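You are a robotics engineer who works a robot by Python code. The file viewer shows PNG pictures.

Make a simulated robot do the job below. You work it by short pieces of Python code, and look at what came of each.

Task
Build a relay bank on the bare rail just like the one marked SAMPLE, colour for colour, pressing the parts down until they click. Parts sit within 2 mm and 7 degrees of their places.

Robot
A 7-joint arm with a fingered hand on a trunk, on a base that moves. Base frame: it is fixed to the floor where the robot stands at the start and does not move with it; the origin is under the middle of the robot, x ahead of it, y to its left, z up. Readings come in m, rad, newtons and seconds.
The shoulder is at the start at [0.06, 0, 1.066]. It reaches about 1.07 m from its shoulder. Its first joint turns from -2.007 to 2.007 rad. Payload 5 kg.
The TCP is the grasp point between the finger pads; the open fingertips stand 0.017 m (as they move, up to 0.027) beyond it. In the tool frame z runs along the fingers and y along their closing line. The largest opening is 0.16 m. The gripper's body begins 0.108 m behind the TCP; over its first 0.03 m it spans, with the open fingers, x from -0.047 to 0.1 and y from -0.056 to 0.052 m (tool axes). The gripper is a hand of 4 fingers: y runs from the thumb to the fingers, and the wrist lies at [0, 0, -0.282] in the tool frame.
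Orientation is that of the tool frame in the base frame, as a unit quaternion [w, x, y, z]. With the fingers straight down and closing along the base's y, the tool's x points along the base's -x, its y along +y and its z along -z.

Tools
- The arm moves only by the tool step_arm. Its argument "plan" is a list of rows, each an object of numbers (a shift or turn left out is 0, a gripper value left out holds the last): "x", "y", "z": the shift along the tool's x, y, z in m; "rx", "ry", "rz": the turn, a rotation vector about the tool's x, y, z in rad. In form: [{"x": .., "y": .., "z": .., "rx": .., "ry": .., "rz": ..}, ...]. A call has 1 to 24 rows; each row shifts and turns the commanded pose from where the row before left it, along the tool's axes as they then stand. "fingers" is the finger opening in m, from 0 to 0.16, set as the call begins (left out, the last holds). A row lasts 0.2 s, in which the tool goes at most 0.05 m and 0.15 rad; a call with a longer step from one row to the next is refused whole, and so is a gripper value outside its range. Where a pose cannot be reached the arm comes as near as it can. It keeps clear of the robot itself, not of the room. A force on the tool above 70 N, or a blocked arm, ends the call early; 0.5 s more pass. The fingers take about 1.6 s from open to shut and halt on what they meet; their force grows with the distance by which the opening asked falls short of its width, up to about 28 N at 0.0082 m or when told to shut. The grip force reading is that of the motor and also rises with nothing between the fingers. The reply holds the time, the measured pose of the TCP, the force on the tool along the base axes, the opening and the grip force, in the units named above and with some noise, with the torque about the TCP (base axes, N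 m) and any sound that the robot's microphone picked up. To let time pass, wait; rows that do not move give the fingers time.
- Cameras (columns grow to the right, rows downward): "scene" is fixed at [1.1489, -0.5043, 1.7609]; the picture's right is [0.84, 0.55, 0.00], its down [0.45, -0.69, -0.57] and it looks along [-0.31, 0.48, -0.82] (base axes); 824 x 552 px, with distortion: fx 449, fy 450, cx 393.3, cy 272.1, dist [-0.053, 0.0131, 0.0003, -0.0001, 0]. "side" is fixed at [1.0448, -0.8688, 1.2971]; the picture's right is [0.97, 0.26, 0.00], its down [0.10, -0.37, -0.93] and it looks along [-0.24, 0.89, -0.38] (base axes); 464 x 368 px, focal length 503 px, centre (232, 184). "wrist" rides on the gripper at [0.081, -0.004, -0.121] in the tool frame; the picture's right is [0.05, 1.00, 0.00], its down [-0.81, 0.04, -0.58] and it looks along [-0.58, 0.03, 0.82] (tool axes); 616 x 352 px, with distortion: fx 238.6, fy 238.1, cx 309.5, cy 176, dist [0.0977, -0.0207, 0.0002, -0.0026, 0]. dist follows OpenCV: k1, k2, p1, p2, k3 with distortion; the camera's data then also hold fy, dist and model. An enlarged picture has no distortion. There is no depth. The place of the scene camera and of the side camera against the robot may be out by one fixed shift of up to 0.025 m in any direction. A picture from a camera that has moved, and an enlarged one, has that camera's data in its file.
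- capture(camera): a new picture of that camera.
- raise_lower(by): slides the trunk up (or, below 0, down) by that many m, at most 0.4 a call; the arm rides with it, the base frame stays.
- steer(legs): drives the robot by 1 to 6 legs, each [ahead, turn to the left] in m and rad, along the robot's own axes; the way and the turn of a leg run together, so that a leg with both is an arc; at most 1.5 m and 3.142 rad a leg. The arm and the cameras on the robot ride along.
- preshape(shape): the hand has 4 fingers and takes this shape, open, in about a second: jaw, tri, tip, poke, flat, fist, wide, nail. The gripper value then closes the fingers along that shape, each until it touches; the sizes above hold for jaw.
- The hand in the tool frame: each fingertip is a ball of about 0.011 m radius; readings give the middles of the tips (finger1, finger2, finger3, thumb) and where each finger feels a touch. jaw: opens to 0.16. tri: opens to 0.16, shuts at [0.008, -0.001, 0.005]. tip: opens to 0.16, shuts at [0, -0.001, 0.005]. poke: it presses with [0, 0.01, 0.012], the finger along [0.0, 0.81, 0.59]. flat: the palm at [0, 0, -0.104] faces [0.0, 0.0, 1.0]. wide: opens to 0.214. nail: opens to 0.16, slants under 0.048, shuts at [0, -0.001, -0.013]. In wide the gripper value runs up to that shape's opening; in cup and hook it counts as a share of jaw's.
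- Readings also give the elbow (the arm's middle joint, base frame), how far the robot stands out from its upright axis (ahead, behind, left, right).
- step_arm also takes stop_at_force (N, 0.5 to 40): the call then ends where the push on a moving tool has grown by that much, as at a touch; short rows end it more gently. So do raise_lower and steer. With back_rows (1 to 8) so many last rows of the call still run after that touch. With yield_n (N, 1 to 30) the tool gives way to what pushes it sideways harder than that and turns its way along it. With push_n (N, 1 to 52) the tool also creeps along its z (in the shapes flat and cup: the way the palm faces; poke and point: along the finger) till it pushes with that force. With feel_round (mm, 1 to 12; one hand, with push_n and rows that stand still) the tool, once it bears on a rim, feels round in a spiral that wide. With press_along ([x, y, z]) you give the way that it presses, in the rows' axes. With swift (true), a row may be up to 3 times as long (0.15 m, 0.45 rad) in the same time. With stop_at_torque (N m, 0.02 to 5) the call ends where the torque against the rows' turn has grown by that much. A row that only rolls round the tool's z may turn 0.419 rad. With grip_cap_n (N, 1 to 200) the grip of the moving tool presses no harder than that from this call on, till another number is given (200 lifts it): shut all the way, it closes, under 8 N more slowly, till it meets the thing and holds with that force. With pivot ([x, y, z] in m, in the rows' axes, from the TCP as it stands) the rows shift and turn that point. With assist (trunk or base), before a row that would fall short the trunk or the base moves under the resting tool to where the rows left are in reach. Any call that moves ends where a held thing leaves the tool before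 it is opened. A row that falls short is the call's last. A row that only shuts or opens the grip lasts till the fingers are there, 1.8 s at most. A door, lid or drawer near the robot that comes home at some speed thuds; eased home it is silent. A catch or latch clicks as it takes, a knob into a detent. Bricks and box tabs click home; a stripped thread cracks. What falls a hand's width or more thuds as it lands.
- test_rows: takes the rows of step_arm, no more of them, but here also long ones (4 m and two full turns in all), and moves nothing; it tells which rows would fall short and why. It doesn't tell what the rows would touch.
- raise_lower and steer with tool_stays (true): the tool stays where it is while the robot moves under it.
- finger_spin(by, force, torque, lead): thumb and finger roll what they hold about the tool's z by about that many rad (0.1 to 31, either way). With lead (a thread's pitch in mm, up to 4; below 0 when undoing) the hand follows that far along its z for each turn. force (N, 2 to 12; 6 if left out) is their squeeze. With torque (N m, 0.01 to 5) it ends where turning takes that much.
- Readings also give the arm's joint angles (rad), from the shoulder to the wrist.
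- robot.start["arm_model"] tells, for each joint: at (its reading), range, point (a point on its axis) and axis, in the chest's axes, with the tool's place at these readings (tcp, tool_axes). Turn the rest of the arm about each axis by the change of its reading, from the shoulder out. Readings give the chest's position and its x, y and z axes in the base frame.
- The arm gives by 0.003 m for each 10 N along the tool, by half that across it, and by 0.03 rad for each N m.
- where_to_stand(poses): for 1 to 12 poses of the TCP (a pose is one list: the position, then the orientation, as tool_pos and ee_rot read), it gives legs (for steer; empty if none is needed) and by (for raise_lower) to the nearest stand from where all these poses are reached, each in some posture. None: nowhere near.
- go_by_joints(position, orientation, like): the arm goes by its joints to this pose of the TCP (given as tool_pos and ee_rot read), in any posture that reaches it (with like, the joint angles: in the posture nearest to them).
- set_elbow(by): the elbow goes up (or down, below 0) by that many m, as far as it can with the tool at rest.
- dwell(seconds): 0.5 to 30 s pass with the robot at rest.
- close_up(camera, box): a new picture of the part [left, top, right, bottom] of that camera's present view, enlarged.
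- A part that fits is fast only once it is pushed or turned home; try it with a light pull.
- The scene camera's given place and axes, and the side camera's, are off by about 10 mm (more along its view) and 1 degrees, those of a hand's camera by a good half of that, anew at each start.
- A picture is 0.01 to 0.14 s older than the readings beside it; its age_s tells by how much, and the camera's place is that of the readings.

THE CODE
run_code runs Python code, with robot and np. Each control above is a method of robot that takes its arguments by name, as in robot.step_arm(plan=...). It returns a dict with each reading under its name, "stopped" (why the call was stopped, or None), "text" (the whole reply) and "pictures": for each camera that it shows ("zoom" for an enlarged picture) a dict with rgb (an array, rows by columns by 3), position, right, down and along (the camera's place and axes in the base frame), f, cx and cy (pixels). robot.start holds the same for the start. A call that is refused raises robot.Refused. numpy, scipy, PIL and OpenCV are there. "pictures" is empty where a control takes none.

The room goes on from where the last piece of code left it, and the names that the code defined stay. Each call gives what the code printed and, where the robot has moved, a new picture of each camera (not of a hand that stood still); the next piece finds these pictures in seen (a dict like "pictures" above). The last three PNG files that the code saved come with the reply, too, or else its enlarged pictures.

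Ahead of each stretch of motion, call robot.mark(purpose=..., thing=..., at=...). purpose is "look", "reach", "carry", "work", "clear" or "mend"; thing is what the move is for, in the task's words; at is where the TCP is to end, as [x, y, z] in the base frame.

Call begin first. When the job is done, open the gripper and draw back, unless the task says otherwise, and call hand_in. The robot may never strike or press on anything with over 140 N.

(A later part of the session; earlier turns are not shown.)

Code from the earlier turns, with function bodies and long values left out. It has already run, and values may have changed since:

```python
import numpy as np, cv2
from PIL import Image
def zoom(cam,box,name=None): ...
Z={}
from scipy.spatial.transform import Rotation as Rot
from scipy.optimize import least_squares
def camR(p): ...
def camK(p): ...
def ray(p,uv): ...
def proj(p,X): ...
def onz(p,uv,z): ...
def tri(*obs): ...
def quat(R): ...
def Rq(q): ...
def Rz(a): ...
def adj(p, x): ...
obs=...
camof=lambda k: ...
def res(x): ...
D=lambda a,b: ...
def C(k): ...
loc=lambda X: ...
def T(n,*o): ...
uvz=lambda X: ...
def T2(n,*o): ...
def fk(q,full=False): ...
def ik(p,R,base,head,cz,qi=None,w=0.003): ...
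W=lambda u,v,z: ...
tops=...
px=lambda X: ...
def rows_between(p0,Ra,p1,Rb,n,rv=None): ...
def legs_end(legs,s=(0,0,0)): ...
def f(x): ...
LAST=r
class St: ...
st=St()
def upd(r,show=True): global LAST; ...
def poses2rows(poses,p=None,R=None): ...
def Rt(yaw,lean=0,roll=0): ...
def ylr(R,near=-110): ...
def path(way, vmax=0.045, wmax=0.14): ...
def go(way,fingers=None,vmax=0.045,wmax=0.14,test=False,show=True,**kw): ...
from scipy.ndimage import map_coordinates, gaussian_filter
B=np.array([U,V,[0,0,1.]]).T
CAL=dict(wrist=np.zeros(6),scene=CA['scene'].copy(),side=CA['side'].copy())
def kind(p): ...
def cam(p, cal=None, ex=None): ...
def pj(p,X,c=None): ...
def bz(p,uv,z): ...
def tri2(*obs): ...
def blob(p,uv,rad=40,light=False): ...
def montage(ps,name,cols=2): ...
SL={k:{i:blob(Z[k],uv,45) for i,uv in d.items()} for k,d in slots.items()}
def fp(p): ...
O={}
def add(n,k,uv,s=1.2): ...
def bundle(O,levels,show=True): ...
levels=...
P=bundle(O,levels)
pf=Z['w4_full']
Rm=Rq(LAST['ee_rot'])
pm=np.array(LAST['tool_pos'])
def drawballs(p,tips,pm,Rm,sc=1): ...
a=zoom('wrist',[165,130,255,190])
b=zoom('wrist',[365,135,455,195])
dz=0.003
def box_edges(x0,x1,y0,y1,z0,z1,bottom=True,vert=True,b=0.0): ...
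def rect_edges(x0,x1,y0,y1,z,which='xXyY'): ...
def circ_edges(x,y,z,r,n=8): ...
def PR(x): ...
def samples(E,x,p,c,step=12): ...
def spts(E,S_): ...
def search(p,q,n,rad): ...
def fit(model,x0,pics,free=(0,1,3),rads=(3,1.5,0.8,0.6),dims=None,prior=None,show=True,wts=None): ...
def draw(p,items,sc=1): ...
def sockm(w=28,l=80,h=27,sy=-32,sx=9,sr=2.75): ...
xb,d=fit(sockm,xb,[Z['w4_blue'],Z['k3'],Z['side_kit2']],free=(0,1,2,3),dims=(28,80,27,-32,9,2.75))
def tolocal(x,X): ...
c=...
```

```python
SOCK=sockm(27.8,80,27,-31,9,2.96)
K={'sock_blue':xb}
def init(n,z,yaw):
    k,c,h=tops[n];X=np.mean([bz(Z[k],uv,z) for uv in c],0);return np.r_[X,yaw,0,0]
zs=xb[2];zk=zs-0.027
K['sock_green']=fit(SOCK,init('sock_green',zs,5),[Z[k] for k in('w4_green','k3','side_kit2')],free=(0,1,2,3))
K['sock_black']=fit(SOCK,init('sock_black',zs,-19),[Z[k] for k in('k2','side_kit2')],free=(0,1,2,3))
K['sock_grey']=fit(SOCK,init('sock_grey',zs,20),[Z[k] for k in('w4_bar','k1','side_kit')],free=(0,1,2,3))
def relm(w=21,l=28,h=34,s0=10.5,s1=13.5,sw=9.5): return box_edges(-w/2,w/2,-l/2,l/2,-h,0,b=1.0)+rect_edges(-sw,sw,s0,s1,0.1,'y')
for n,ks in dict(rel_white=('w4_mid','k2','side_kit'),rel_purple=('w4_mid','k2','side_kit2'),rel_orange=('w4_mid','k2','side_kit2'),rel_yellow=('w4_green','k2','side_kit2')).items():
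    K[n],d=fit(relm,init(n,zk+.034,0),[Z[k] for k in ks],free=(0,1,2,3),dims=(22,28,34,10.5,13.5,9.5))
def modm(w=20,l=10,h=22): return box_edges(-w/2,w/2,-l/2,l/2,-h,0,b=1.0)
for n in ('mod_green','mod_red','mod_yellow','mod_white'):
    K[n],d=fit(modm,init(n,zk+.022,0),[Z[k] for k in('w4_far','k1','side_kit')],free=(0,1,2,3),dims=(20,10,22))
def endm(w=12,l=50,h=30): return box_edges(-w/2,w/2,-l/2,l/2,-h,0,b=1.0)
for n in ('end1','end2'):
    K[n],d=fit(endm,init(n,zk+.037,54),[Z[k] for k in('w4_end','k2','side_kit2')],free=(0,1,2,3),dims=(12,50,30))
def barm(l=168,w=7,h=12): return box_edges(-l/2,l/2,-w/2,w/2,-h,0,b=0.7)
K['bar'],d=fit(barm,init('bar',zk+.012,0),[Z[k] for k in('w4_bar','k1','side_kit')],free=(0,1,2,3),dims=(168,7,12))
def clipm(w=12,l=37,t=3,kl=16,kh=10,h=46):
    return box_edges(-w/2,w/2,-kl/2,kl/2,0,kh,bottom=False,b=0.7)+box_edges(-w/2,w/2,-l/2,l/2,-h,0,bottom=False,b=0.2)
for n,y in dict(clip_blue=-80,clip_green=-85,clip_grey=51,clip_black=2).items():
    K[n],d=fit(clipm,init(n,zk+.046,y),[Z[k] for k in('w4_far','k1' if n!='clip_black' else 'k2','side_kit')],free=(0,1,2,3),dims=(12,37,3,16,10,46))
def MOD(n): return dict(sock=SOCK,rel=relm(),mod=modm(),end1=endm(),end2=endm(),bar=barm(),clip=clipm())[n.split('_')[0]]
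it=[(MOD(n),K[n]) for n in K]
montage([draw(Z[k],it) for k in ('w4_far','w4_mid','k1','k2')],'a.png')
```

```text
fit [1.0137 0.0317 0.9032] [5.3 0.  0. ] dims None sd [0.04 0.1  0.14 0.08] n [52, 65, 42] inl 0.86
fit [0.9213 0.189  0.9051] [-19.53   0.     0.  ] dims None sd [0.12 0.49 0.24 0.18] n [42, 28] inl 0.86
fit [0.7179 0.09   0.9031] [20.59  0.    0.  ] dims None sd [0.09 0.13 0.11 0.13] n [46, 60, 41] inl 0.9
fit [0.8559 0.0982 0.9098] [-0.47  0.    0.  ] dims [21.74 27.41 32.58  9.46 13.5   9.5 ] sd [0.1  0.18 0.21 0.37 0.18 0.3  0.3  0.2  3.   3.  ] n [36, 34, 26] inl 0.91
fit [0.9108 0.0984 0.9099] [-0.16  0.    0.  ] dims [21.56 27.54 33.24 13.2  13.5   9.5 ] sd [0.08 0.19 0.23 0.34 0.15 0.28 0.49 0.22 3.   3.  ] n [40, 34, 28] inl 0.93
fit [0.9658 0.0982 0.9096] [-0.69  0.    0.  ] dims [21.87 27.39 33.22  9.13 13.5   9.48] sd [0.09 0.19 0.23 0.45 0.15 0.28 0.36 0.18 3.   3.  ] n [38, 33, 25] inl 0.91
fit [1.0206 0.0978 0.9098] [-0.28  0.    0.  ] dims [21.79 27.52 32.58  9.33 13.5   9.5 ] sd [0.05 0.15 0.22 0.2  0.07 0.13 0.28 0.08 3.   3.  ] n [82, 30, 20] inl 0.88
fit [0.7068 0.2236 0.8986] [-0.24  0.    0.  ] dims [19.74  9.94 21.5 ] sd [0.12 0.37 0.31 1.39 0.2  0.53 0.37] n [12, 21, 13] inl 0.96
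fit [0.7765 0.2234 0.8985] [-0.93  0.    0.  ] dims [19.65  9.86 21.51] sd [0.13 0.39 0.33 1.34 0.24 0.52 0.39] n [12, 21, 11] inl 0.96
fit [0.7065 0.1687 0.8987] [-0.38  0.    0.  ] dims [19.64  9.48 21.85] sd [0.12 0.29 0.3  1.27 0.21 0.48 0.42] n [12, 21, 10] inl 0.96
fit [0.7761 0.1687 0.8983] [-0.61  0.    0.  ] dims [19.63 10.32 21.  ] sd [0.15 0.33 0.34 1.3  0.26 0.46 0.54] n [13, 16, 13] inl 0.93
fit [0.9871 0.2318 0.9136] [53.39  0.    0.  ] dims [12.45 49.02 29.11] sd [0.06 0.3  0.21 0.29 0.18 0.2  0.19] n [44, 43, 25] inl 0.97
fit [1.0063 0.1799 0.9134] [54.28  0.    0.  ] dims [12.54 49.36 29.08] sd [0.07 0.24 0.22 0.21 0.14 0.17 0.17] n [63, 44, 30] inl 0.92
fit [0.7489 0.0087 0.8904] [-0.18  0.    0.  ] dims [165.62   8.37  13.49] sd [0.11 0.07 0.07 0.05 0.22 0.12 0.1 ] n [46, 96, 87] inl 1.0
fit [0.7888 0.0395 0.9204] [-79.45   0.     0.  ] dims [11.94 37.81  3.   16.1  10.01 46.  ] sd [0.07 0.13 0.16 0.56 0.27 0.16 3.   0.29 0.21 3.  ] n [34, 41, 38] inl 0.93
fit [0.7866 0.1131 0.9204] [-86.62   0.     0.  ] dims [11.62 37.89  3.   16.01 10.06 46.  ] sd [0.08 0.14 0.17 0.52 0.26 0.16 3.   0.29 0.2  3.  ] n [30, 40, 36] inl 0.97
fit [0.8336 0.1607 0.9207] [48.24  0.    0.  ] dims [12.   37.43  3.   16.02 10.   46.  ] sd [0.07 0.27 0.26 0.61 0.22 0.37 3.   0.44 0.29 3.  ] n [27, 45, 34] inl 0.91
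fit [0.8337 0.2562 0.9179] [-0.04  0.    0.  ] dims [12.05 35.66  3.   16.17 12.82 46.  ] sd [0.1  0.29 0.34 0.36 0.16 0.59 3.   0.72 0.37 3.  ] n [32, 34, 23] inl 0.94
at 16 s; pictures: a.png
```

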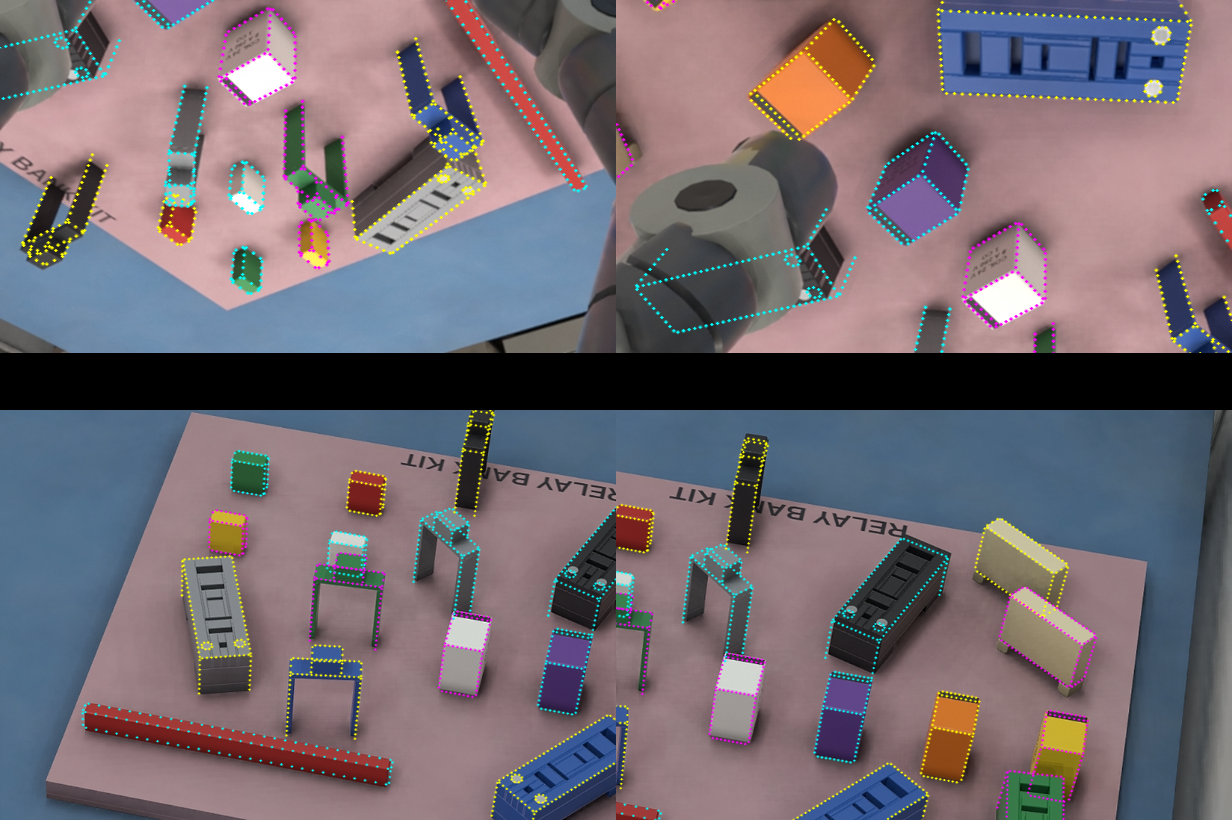

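```python
REL=relm(21.8,27.6,33,9.4,13.3,9.5);MODM=modm(19.7,9.9,21.6);END=endm(12.5,49.3,29.1);BAR=barm(165.7,8.3,13.5);CLIP=clipm(12,37.9,3,16,10,44)
def MOD(n): return dict(sock=SOCK,rel=REL,mod=MODM,end1=END,end2=END,bar=BAR,clip=CLIP)[n.split('_')[0]]
def railm(w=35,l=280,sw=3,sl=12,el=4,ep=122):
    E=rect_edges(-w/2,w/2,-l/2,l/2,0)
    for y in (-75,-25,25,75): E+=rect_edges(-sw,sw,y-sl,y+sl,0.1)
    for y in (-ep,ep): E+=rect_edges(-sw,sw,y-el,y+el,0.1)
    return E
xr,d=fit(railm,[0.8977,-0.3082,0.8808,-0.3,0,0],[Z[k] for k in('w3_c','w3_d','w1_rail','rail','side_rail')],free=(0,1,2,3),dims=(35,280,3,12,4,122),rads=(1.5,1,0.6))
RAIL=railm(*d);K['rail']=xr
print([tolocal(xr,bz(Z['w3_c'],uv,xr[2])) for uv in [(279,74),(339,76),(278,90),(338,92),(276,139),(333,141),(275,154),(332,156),(271,223),(326,225),(271,236)]])
MT=np.array([0.081,-0.0045,-0.121]);MR=np.array([[0.0511,0.9987,0.0],[-0.8149,0.0417,-0.5781],[-0.5773,0.0296,0.816]]);u_,s_,v_=np.linalg.svd(MR);MR=u_@v_
def tool(p):
    M,o=cam(p,dict(wrist=np.zeros(6)));R=B@M.T@MR;return B@o-R@MT,R
def sync(p):
    a,b=tool(p);print('sync shift mm',np.round((uvz(a)-uvz(st.p))*1000,1),'pose',uvz(a),np.round(ylr(b,st.yaw),2));st.p,st.R=a,b
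def grasp_pose(x,depth,yaw,lean=0,roll=0,off=(0,0)):
    # ball centres' middle sits `depth` under the top of the part
    c=np.array(x[:3])+PR(x)@np.array([off[0],off[1],-depth]);R=B.T@Rt(yaw,lean,roll)
    return tuple(c-R@np.array([0,-0.0012,0.005]))+(yaw,lean,roll)
sync(Z['w4_blue'])
g=grasp_pose(K['sock_blue'],0.009,K['sock_blue'][3]-180);print(g)
Image.fromarray(draw(Z['w3_c'],[(RAIL,xr)],2)).save('a.png')
r=go([g],vmax=0.03)
p=zoom('wrist',[170,90,450,250],'b.png');Z['w5']=p
sync(p);x=fit(SOCK,K['sock_blue'],[p],free=(0,1,2,3));print(grasp_pose(x,0.009,x[3]-180))
zoom('side',[245,105,335,175],'c.png')
```

```text
fit [ 0.8977 -0.3083  0.8808] [-0.27  0.    0.  ] dims [ 34.63 279.21   2.85  11.82   3.9  121.75] sd [0.03 0.05 0.06 0.02 0.06 0.13 0.04 0.1  0.1  0.11] n [51, 75, 101, 103, 79] inl 0.91
[array([ -7.76, 131.29,   0.  ]), array([  8.28, 131.51,   0.  ]), array([ -7.8 , 127.42,   0.  ]), array([  8.41, 127.64,   0.  ]), array([ -7.63, 115.06,   0.  ]), array([  8.29, 115.24,   0.  ]), array([ -7.68, 111.1 ,   0.  ]), array([  8.4 , 111.28,   0.  ]), array([-7.77, 91.82,  0.  ]), array([ 8.52, 91.97,  0.  ]), array([-7.56, 87.99,  0.  ])]
sync shift mm [1.3 0.4 1. ] pose [0.9233 0.0304 0.976 ] [-217.94   -0.29   -0.  ]
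(np.float64(0.9237572545413961), np.float64(0.02018216734904569), np.float64(0.8988752730650659), np.float64(-217.93372481510443), 0, 0)
t 17.4 uvz [0.9236 0.0222 0.8976] meas-cmd mm [-0.2  2.  -1.3] rot mrad [ 2.6  3.6 -5.1] F [0.1, -0.4, 0.3] M [-0.01, -0.01, 0.01] open 0.0945 grip 0.0 stop None
   q [-0.543, 1.199, -0.609, 0.895, 0.209, 1.417, 1.792] chest z 1.1829 tips [[0.0306, 0.1246, -0.0142], [0.0003, 0.0585, 0.0061], [-0.0299, 0.1256, -0.0149], [0.0001, -0.0612, 0.0038]]
    ["joints allow a turn about the tool's z of: [1.396, -5.236]"]
sync shift mm [-1.1  1.2 -1.5] pose [0.9227 0.0214 0.8974] [-218.2    0.2    0.1]
fit [0.9303 0.0181 0.9076] [-24.66   0.     0.  ] dims None sd [0.12 0.17 0.3  0.19] n [36] inl 0.92
(np.float64(0.9298384413769051), np.float64(0.016989602473854414), np.float64(0.9035660972252587), np.float64(-204.66331253468007), 0, 0)
at 17 s; pictures: scene, wrist, side, a.png, b.png, c.png
```

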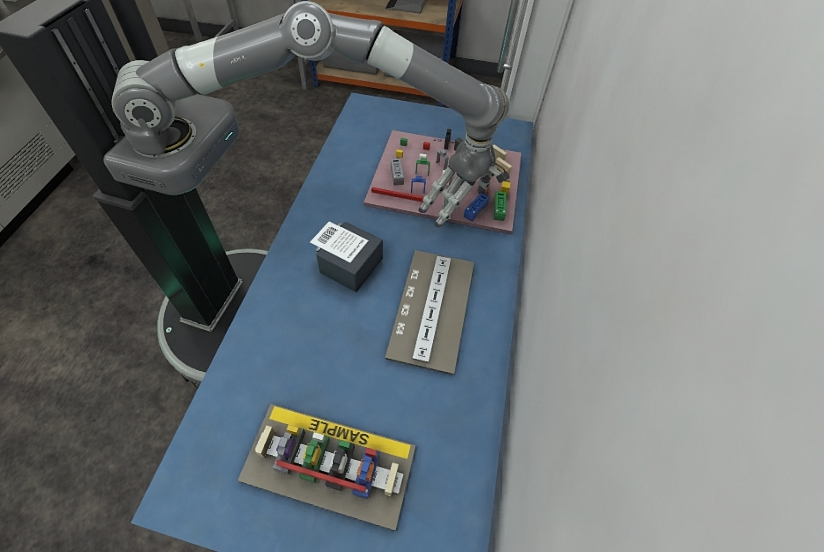

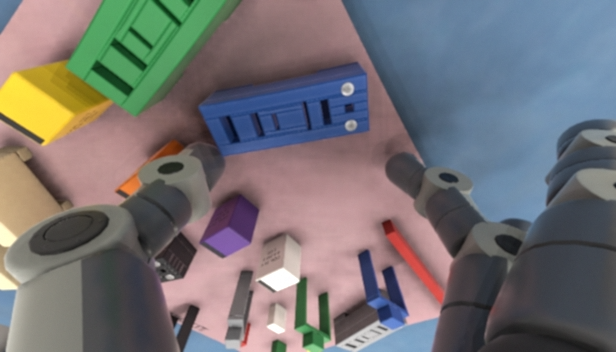

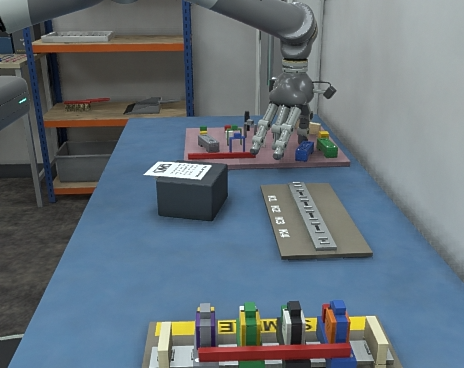

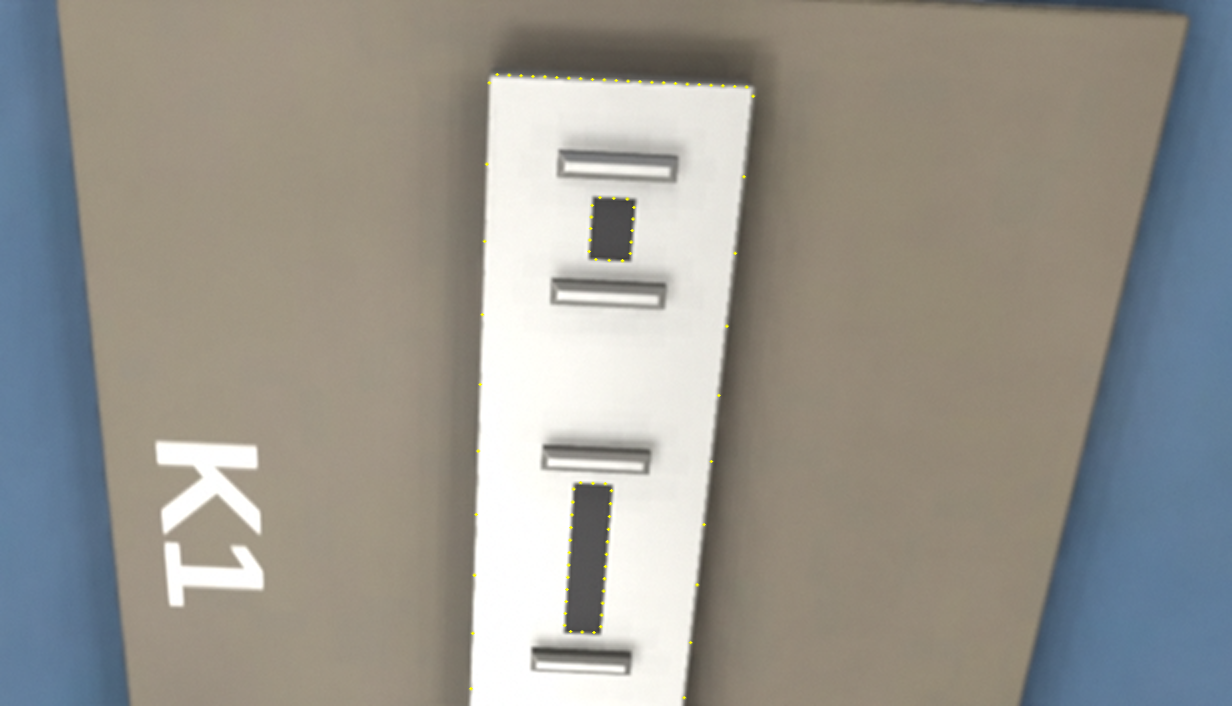

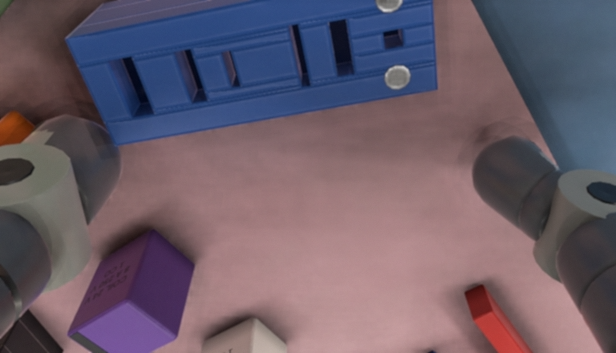

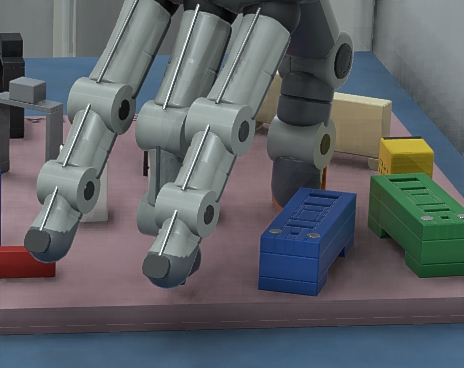

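```python
a=zoom('wrist',[185,50,385,165]);b=zoom('scene',[430,160,530,235]);c=zoom('side',[265,100,355,175]);d_=zoom('wrist',[0,0,260,210])
Z['w5_blue']=a
A_=bz(a,(0,0),0)
cs=np.array([bz(p,uv,0.9029) for uv in [(80,65),(114,144),(437,90),(435,-13)]]);print(cs)
ctr=(cs[0]+cs[2])/2;dd=cs[1]-cs[2];x=np.r_[ctr,np.degrees(np.arctan2(dd[1],dd[0]))-90,0,0];print(x)
x=fit(SOCK,x,[a,b,c],free=(0,1,2,3))
K['sock_blue']=x
for n in ('rel_orange','rel_purple','sock_green','rel_yellow'): print(n,K[n]);fit(MOD(n),K[n],[d_,c],free=(0,1,3))
it=[(MOD(n),K[n]) for n in K]
montage([draw(q,it) for q in (a,b,c,d_)],'a.png')
print(LAST['text'])
for l in st.log[-2:]: print(l[:2],l[3])
```

```text
[[ 0.9777  0.0426  0.9029]
 [ 0.9591  0.0519  0.9029]
 [ 0.9255 -0.0197  0.9029]
 [ 0.9463 -0.0301  0.9029]]
[  0.9516   0.0115   0.9029 -25.1301   0.       0.    ]
fit [0.9544 0.0108 0.9024] [-25.01   0.     0.  ] dims None sd [0.05 0.04 0.1  0.08] n [108, 58, 39] inl 0.57
rel_orange [ 0.9658  0.0982  0.9096 -0.6861  0.      0.    ]
fit [0.9668 0.0973 0.9096] [3.68 0.   0.  ] dims None sd [0.18 0.22 0.92] n [21, 15] inl 0.83
rel_purple [ 0.9108  0.0984  0.9099 -0.1582  0.      0.    ]
fit [0.9099 0.0964 0.9099] [4.53 0.   0.  ] dims None sd [0.26 0.46 1.38] n [5, 15] inl 0.8
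sock_green [1.0137 0.0317 0.9032 5.3025 0.     0.    ]
fit [1.014  0.0304 0.9032] [5.09 0.   0.  ] dims None sd [0.05 0.1  0.13] n [48, 41] inl 0.78
rel_yellow [ 1.0206  0.0978  0.9098 -0.2789  0.      0.    ]
fit [1.0212 0.0963 0.9098] [-1.23  0.    0.  ] dims None sd [0.06 0.08 0.29] n [60, 19] inl 0.77
Traceback (most recent call last):
  File "code30", line 10, in <module>
    it=[(MOD(n),K[n]) for n in K]
         ~~~^^^
  File "code29", line 3, in MOD
    def MOD(n): return dict(sock=SOCK,rel=REL,mod=MODM,end1=END,end2=END,bar=BAR,clip=CLIP)[n.split('_')[0]]
                       ~~~~~~~~~~~~~~~~~~~~~~~~~~~~~~~~~~~~~~~~~~~~~~~~~~~~~~~~~~~~~~~~~~~~^^^^^^^^^^^^^^^^^
KeyError: 'rail'
at 17 s; pictures: 087_zoom.png, 088_zoom.png, 089_zoom.png
```

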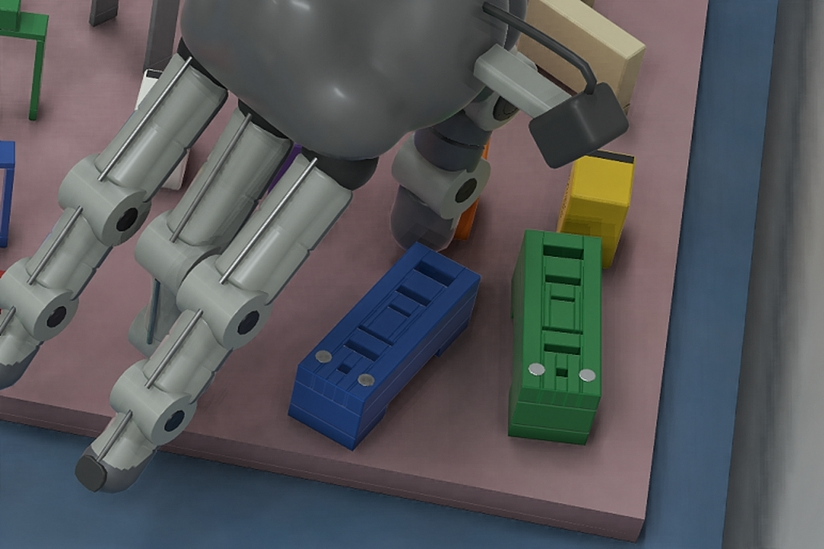

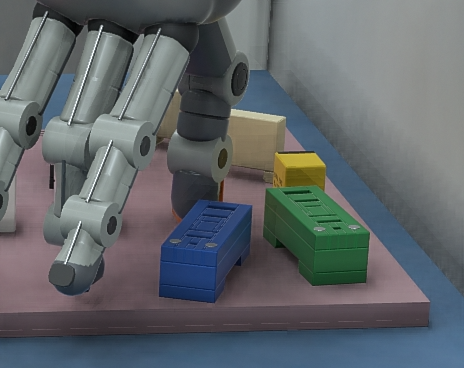

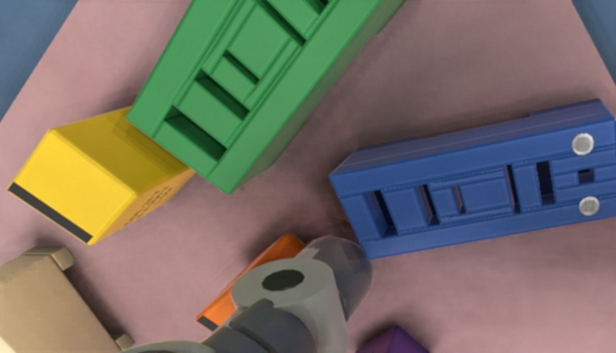

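```python
def MOD(n): return dict(sock=SOCK,rel=REL,mod=MODM,end1=END,end2=END,bar=BAR,clip=CLIP,rail=RAIL)[n.split('_')[0]]
x=fit(SOCK,K['sock_blue'],[Z['w5_blue']],free=(0,1,2,3))
g=grasp_pose(x,0.009,x[3]-180,-6);print(g)
robot.mark(purpose='mend',thing='blue socket',at=list(W(*g[:3])))
r=go([g],vmax=0.012,stop_at_force=5)
p=zoom('wrist',[170,90,450,250]);Z['w6']=p
sync(p);x=fit(SOCK,x,[p],free=(0,1,2,3));print(grasp_pose(x,0.009,x[3]-180,-6))
Image.fromarray(draw(p,[(SOCK,x)],2)).save('a.png')
```

```text
fit [0.9545 0.0107 0.9022] [-24.69   0.     0.  ] dims None sd [0.04 0.03 0.08 0.07] n [112] inl 0.94
(np.float64(0.9535241867705504), np.float64(0.009859703079469966), np.float64(0.8981953187798571), np.float64(-204.68586532713962), -6, 0)
t 19.9 uvz [0.9547 0.008  0.8986] meas-cmd mm [ 1.2 -1.9  0.4] rot mrad [-1.1 -3.4  2.9] F [0.4, 0.6, 0.5] M [0.04, -0.01, -0.01] open 0.0945 grip 0.1 stop None
   q [-0.529, 1.208, -0.59, 0.867, 0.182, 1.3, 1.632] chest z 1.1829 tips [[0.0306, 0.1246, -0.0142], [0.0003, 0.0585, 0.0061], [-0.0299, 0.1256, -0.0149], [0.0001, -0.0612, 0.0038]]
    ["joints allow a turn about the tool's z of: [1.571, -5.061]"]
sync shift mm [ 0.  -0.8  0.5] pose [0.9535 0.0091 0.8987] [-204.54   -6.22    0.05]
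fit [0.9527 0.0112 0.9027] [-24.39   0.     0.  ] dims None sd [0.09 0.05 0.14 0.1 ] n [86] inl 0.97
(np.float64(0.9517327386273228), np.float64(0.010363912209003264), np.float64(0.8986267607570746), np.float64(-204.390683777223), -6, 0)
at 20 s; pictures: scene, wrist, side, a.png
```

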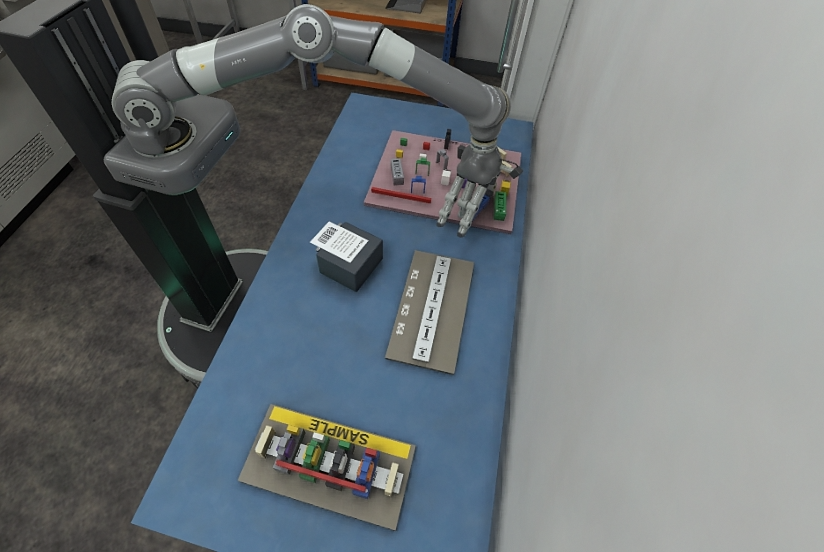

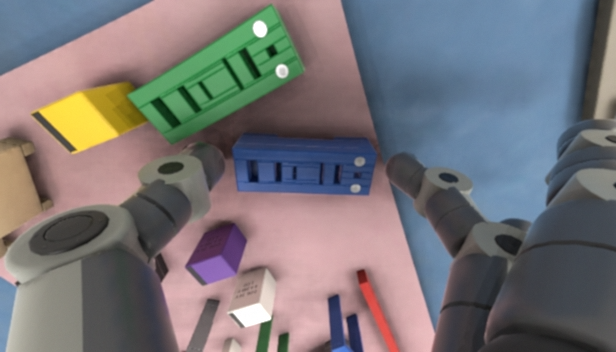

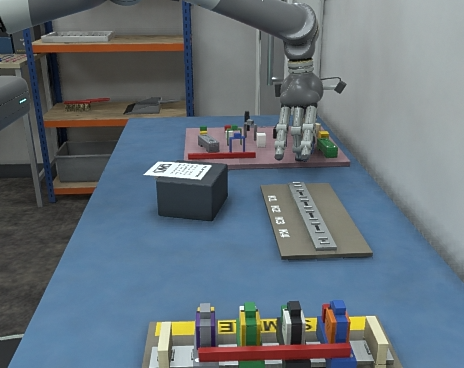

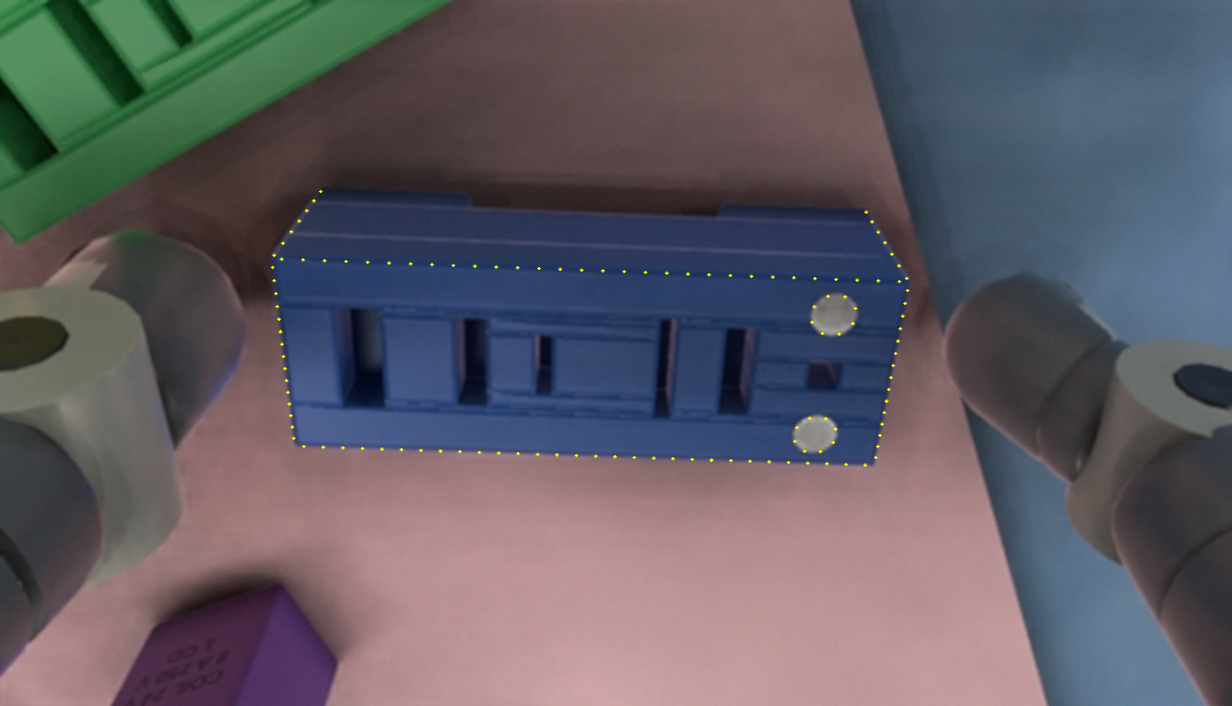

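```python
g=grasp_pose(x,0.009,x[3]-180,-6)
robot.mark(purpose='reach',thing='blue socket',at=list(W(*g[:3])))
r=go([g],show=False)
def grip(w,cap=None,n=1):
    a=dict(plan=[{}]*n if False else [dict(x=0.0)]*n,fingers=float(w))
    if cap: a['grip_cap_n']=cap
    return upd(robot.step_arm(**a))
r=grip(0.066)
p=zoom('wrist',[200,110,420,236]);Z['w7']=p
sync(p);x=fit(SOCK,x,[p],free=(0,1,2,3,4,5))
def rel(x):
    # part pose in the tool frame
    return st.R.T@(B@np.array(x[:3])-st.p), st.R.T@B@PR(x)
print(rel(x))
Image.fromarray(draw(p,[(SOCK,x)],2)).save('a.png')
```

```text
t 21.9 uvz [0.9527 0.0109 0.8978] meas-cmd mm [ 1.   0.5 -0.8] rot mrad [-4.7  4.8 -2.3] F [0.0, -0.3, -0.5] M [-0.03, 0.0, -0.02] open 0.0726 grip 25.0 stop None
   q [-0.531, 1.208, -0.592, 0.869, 0.176, 1.309, 1.632] chest z 1.1829 tips [[0.0304, 0.1119, -0.0039], [0.0001, 0.0455, 0.0055], [-0.0303, 0.112, -0.0035], [0.0008, -0.0497, 0.0037]]
    ['mean force: [0.21, 0.14, 0.48]', 'touch: [-, [0.0, 0.0393, 0.0062], -, [-0.0008, -0.0403, 0.0038]]', "joints allow a turn about the tool's z of: [1.571, -5.061]"]
sync shift mm [-1.4 -0.5  0. ] pose [0.9503 0.0099 0.8986] [-204.43   -5.65   -0.34]
fit [0.9521 0.0104 0.9033] [-24.28   0.12   0.29] dims None sd [0.1  0.07 0.13 0.19 0.33 0.31] n [103] inl 0.88
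(array([ 0.0018, -0.0011, -0.0045]), array([[ 0.9946, -0.0025,  0.104 ],
       [-0.0032, -1.    ,  0.0058],
       [ 0.1039, -0.0061, -0.9946]]))
at 22 s; pictures: scene, wrist, side, a.png
```

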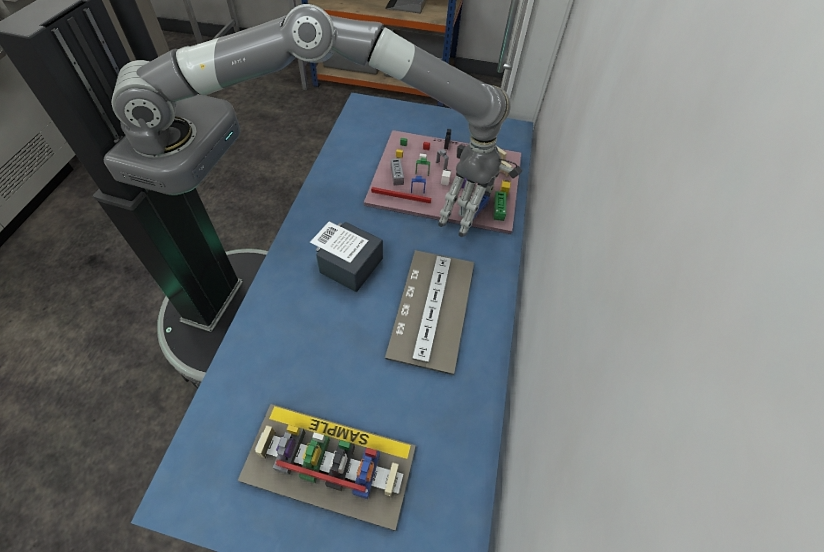

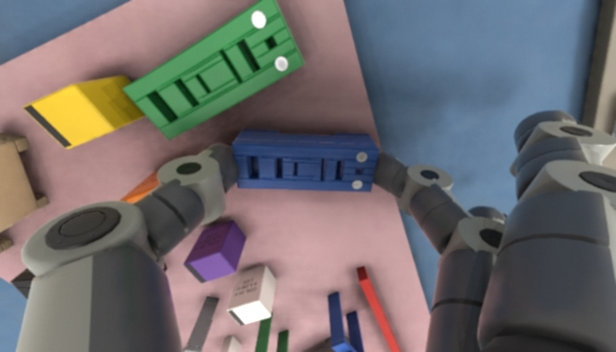

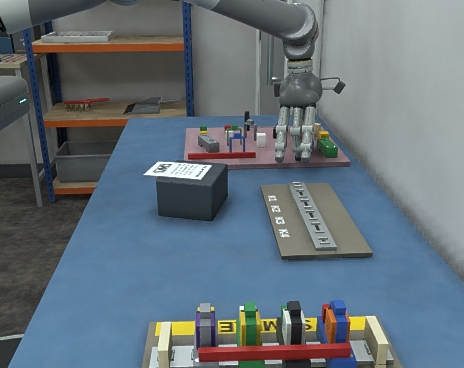

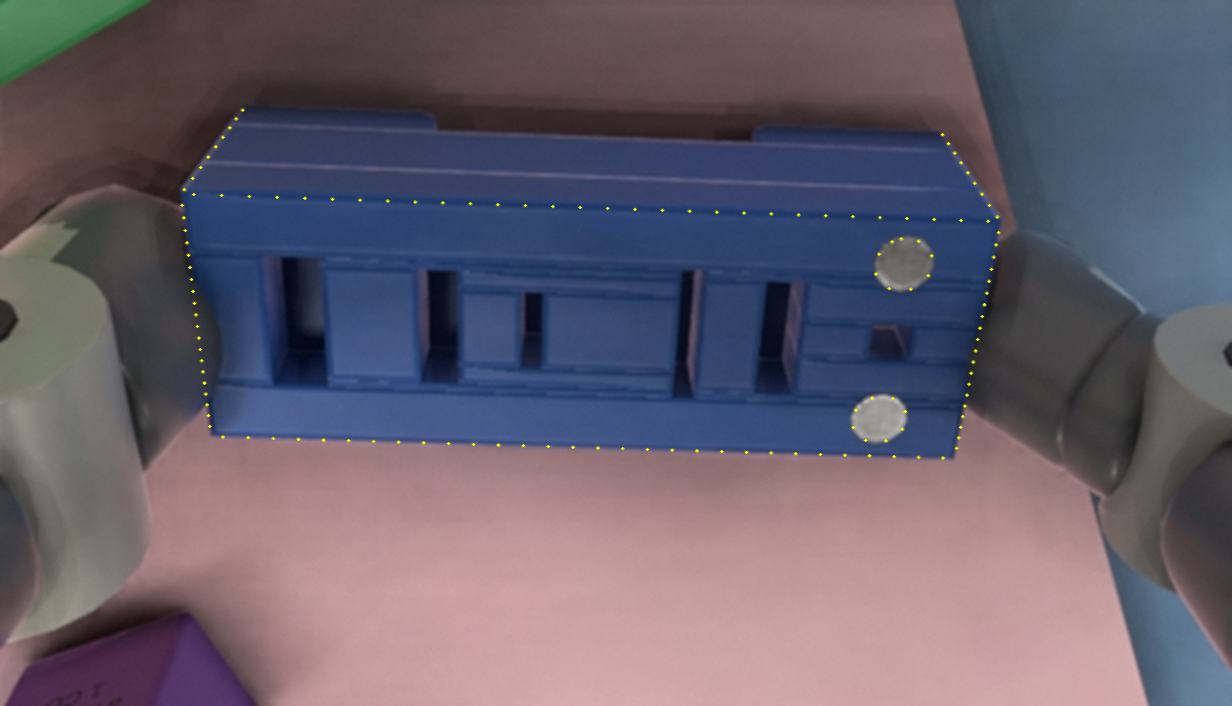

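```python
def tool_for(xt,rl,near,dz=0):
    R=B@PR(xt)@rl[1].T;p=B@(np.array(xt[:3])+[0,0,dz])-R@rl[0];return np.r_[B.T@p,ylr(R,near)]
def part_at(rl):
    X=B.T@(st.p+st.R@rl[0]);R=B.T@st.R@rl[1];z=R[:,2];ax=np.cross([0,0,1],z);s=np.linalg.norm(ax);rv=ax/max(s,1e-9)*np.arcsin(s)
    Y=Rot.from_rotvec(rv).as_matrix().T@R;return np.r_[X,np.degrees(np.arctan2(Y[1,0],Y[0,0])),np.degrees(rv[:2])]
def cur(): return np.r_[B.T@st.p,ylr(st.R,st.yaw)]
def arc(goal,up0=0.03,up1=0.03,top=None,**kw):
    a=cur();g=np.array(goal,float);a1=a.copy();a1[2]+=up0;g1=g.copy();g1[2]+=up1
    m=(a1+g1)/2;m[2]=max(a1[2],g1[2])+0.02 if top is None else top
    return go(([a1] if up0 else [])+[m]+([g1] if up1 else [])+[g],**kw)
def onrail(xr,y,z,yaw=90,x=0): return np.r_[np.array(xr[:3])+PR(xr)@np.array([x,y,z])/1000,xr[3]+yaw,0,0]
def box_for(p,E_x,margin=0.25,minw=103):
    q=np.vstack([pj(p,np.array([e[i] for e in E for i in(0,1)])/1000@PR(x).T+np.array(x[:3])) for E,x in E_x]);lo,hi=q.min(0),q.max(0);c=(lo+hi)/2
    H,Wd=p['rgb'].shape[:2];s=np.maximum((hi-lo)*(1+margin),[minw,minw*H/Wd]);return [int(max(0,c[0]-s[0]/2)),int(max(0,c[1]-s[1]/2)),int(min(Wd,c[0]+s[0]/2+1)),int(min(H,c[1]+s[1]/2+1))]
def look(camn,E_x,margin=0.25,minw=None):
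    p=robot.capture(camera=camn)['pictures'][camn];return zoom(camn,box_for(p,E_x,margin,minw or p['rgb'].shape[1]/6))
rl=rel(x);xt=onrail(K['rail'],75,20)
g=tool_for(xt,rl,-90,0.016);print(g)
robot.mark(purpose='carry',thing='blue socket',at=list(W(*tool_for(xt,rl,-90)[:3])))
r=arc(g,0.03,0.02)
p=zoom('wrist',[200,110,420,236]);p2=zoom('wrist',[200,0,420,300]);sync(p)
x=fit(SOCK,part_at(rl),[p],free=(0,1,2,3,4,5));print(rel(x)[0],rl[0])
xr=fit(RAIL,K['rail'],[p2],free=(0,1,2,3))
ps=look('side',[(SOCK,x)]);pc=look('scene',[(SOCK,x)])
montage([draw(q,[(SOCK,x),(RAIL,xr)]) for q in (p,p2,ps,pc)],'a.png')
```

```text
[  0.8991  -0.2347   0.9121 -90.416   -5.9673  -0.3364]
t 25.8 uvz [ 0.9039 -0.2329  0.9111] meas-cmd mm [ 4.8  1.8 -1. ] rot mrad [ 4.7 -4.6 -1.3] F [-1.5, -1.0, -0.3] M [0.01, 0.0, -0.04] open 0.0726 grip 23.1 stop None
   q [0.059, 1.018, -0.087, 1.086, -0.134, 1.246, -0.628] chest z 1.185 tips [[0.0304, 0.0983, 0.0042], [0.0008, 0.0474, 0.0061], [-0.0307, 0.0985, 0.0037], [0.0008, -0.0497, 0.0037]]
    ['touch: [-, [-0.0003, 0.04, 0.0058], -, [0.0001, -0.0397, 0.0041]]', "joints allow a turn about the tool's z of: [4.363, -2.618]"]
sync shift mm [ 4.1  2.2 -0.5] pose [ 0.9032 -0.2325  0.9116] [-90.29  -6.35  -0.58]
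fit [ 0.9024 -0.2312  0.9161] [89.74  0.32 -0.08] dims None sd [0.07 0.07 0.11 0.15 0.26 0.25] n [104] inl 0.89
[ 0.0018 -0.0007 -0.0043] [ 0.0018 -0.0011 -0.0045]
fit [ 0.8979 -0.309   0.8818] [-0.18  0.    0.  ] dims None sd [0.1  0.12 0.45 0.06] n [63] inl 0.92
at 26 s; pictures: scene, wrist, side, a.png
```

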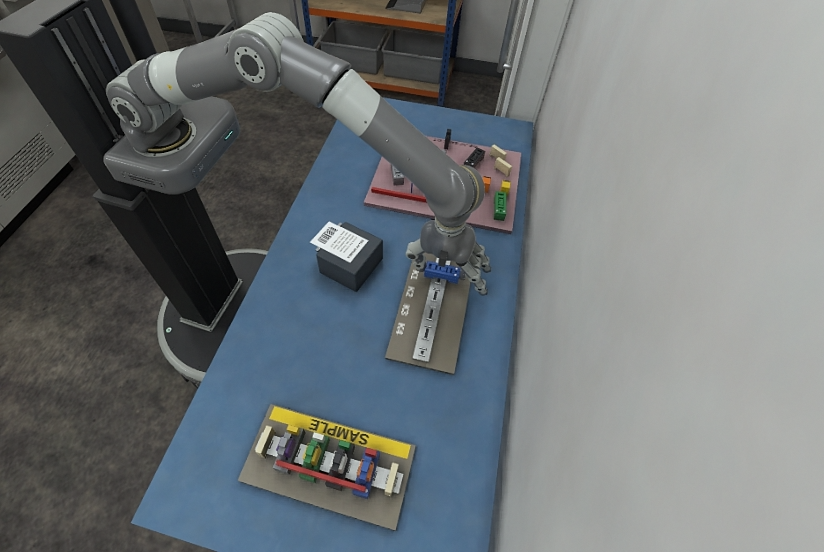

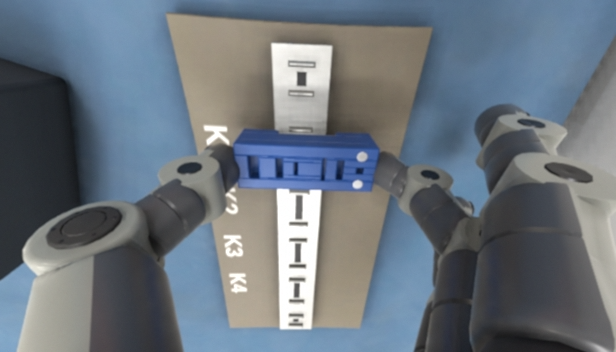

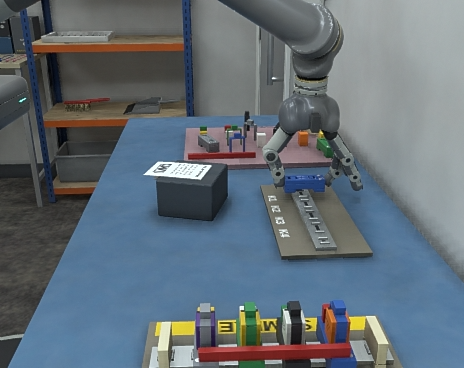

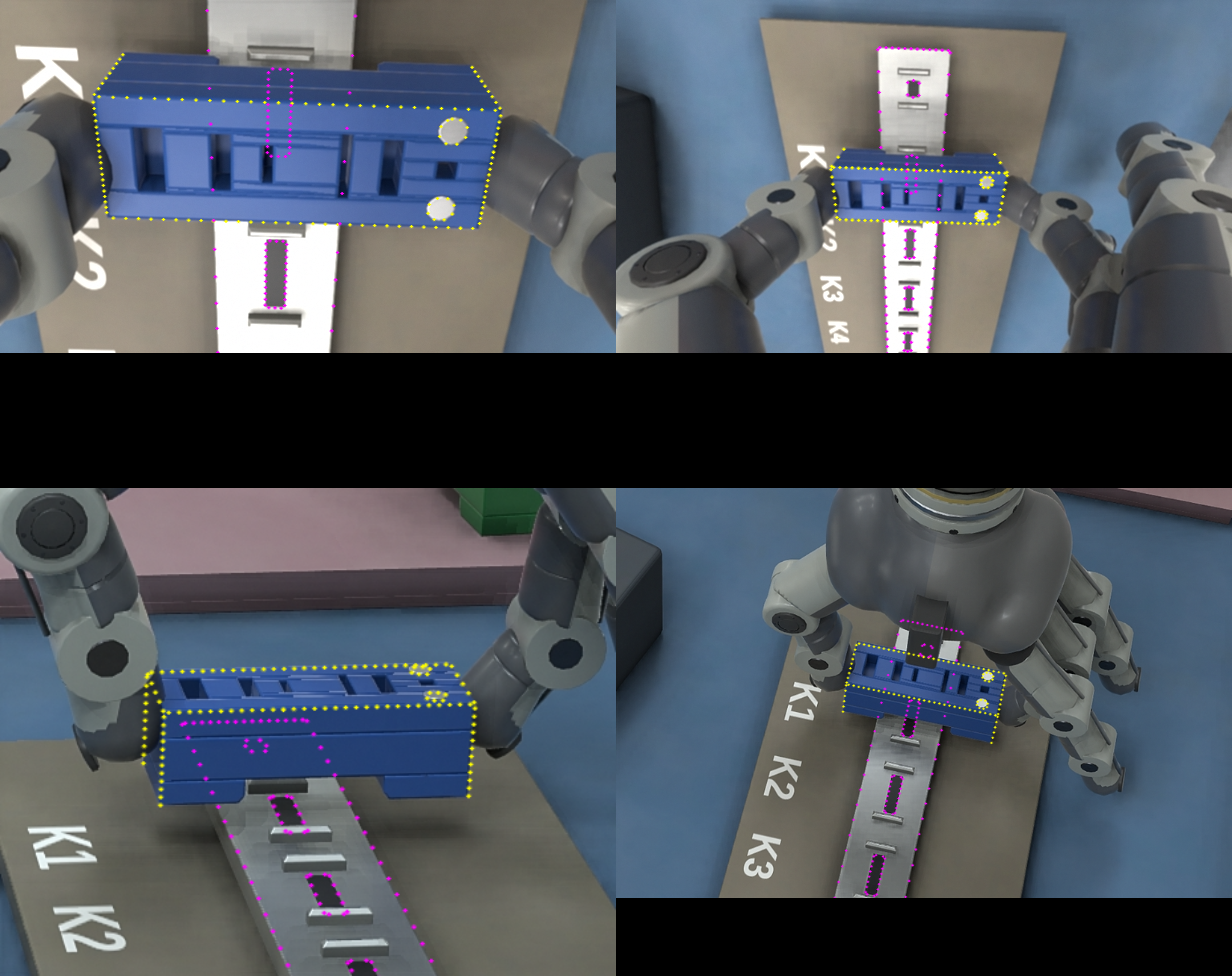

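```python
def occl(p,items,grow=3):
    m=np.zeros(p['rgb'].shape[:2],np.uint8)
    for E,x in items:
        q=pj(p,np.array([e[i] for e in E for i in(0,1)])/1000@PR(x).T+np.array(x[:3]));cv2.fillConvexPoly(m,cv2.convexHull(np.round(q).astype(np.int32)),1)
    q=dict(p);q['mask']=cv2.dilate(m,np.ones((3,3)),iterations=grow)>0;return q
def err(x,xt): 
    e=np.array(x)-np.array(xt);return np.round(np.r_[e[:3]*1000,(e[3]+180)%360-180,e[4:]],2)
def meas_sock(rl,y,others=[],E=None,zt=20,name='a.png',boxes=([200,110,420,236],[240,20,380,170],[240,170,380,330])):
    E=SOCK if E is None else E
    p=zoom('wrist',boxes[0]);pr=[zoom('wrist',b) for b in boxes[1:]];sync(p)
    x=fit(E,part_at(rl),[p],free=(0,1,2,3,4,5))
    xr=fit(RAIL,K['rail'],[occl(q,[(E,x)]+others) for q in [p]+pr],free=(0,1,2,3),prior={2:(K['rail'][2],0.0007),3:(K['rail'][3],0.15)})
    xt=onrail(xr,y,zt);print('err wrist',err(x,xt))
    ps=look('side',[(E,x)]);pc=look('scene',[(E,x)])
    x2=fit(E,x,[ps,pc],free=(0,1,2,3,4,5),rads=(2,1,0.6));xr2=fit(RAIL,K['rail'],[occl(q,[(E,x2)]+others) for q in (ps,pc)],free=(0,1,2),rads=(1.5,1,0.6));print('err fixed',err(x2,onrail(xr2,y,zt)))
    montage([draw(q,[(E,x),(RAIL,xr)]) for q in (p,pr[0])]+[draw(q,[(E,x2),(RAIL,xr2)]) for q in (ps,pc)],name)
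    return x,xt,x2,onrail(xr2,y,zt)
rl=rel(x);xt=onrail(xr,75,20);xt[1]+=0.0003
r=go([tool_for(xt,rl,-90,0.0105)],vmax=0.004)
x,xt,x2,xt2=meas_sock(rl,75)
```

```text
t 26.9 uvz [ 0.8997 -0.2368  0.9075] meas-cmd mm [ 0.8 -1.7 -0.4] rot mrad [-9.  -1.2 -5.7] F [0.0, 0.6, -1.1] M [0.0, 0.01, 0.01] open 0.0726 grip 23.1 stop None
   q [0.058, 1.012, -0.093, 1.107, -0.136, 1.23, -0.621] chest z 1.185 tips [[0.0304, 0.0983, 0.0042], [0.0008, 0.0474, 0.0061], [-0.0307, 0.0985, 0.0037], [0.0008, -0.0497, 0.0037]]
    ['touch: [-, [-0.0003, 0.0402, 0.006], -, [0.001, -0.0396, 0.0039]]', "joints allow a turn about the tool's z of: [4.363, -2.618]"]
sync shift mm [-0.4 -0.9 -0.1] pose [ 0.8985 -0.236   0.9078] [-90.43  -5.68  -0.29]
fit [ 0.8978 -0.2346  0.9122] [89.67 -0.43  0.15] dims None sd [0.07 0.08 0.11 0.14 0.26 0.24] n [104] inl 0.91
fit [ 0.8981 -0.3099  0.8809] [-0.22  0.    0.  ] dims None sd [0.03 0.05 0.16 0.02] n [23, 30, 65] inl 0.97
err wrist [-0.59  0.3  11.32 -0.11 -0.43  0.15]
fit [ 0.8975 -0.2326  0.9124] [88.98 -0.48 -0.1 ] dims None sd [0.08 0.14 0.11 0.25 0.27 0.19] n [67, 61] inl 0.93
fit [ 0.8977 -0.3083  0.8813] [-0.27  0.    0.  ] dims None sd [0.05 0.24 0.13] n [34, 49] inl 0.94
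err fixed [-0.49  0.65 11.09 -0.75 -0.48 -0.1 ]
at 27 s; pictures: scene, wrist, side, a.png
```

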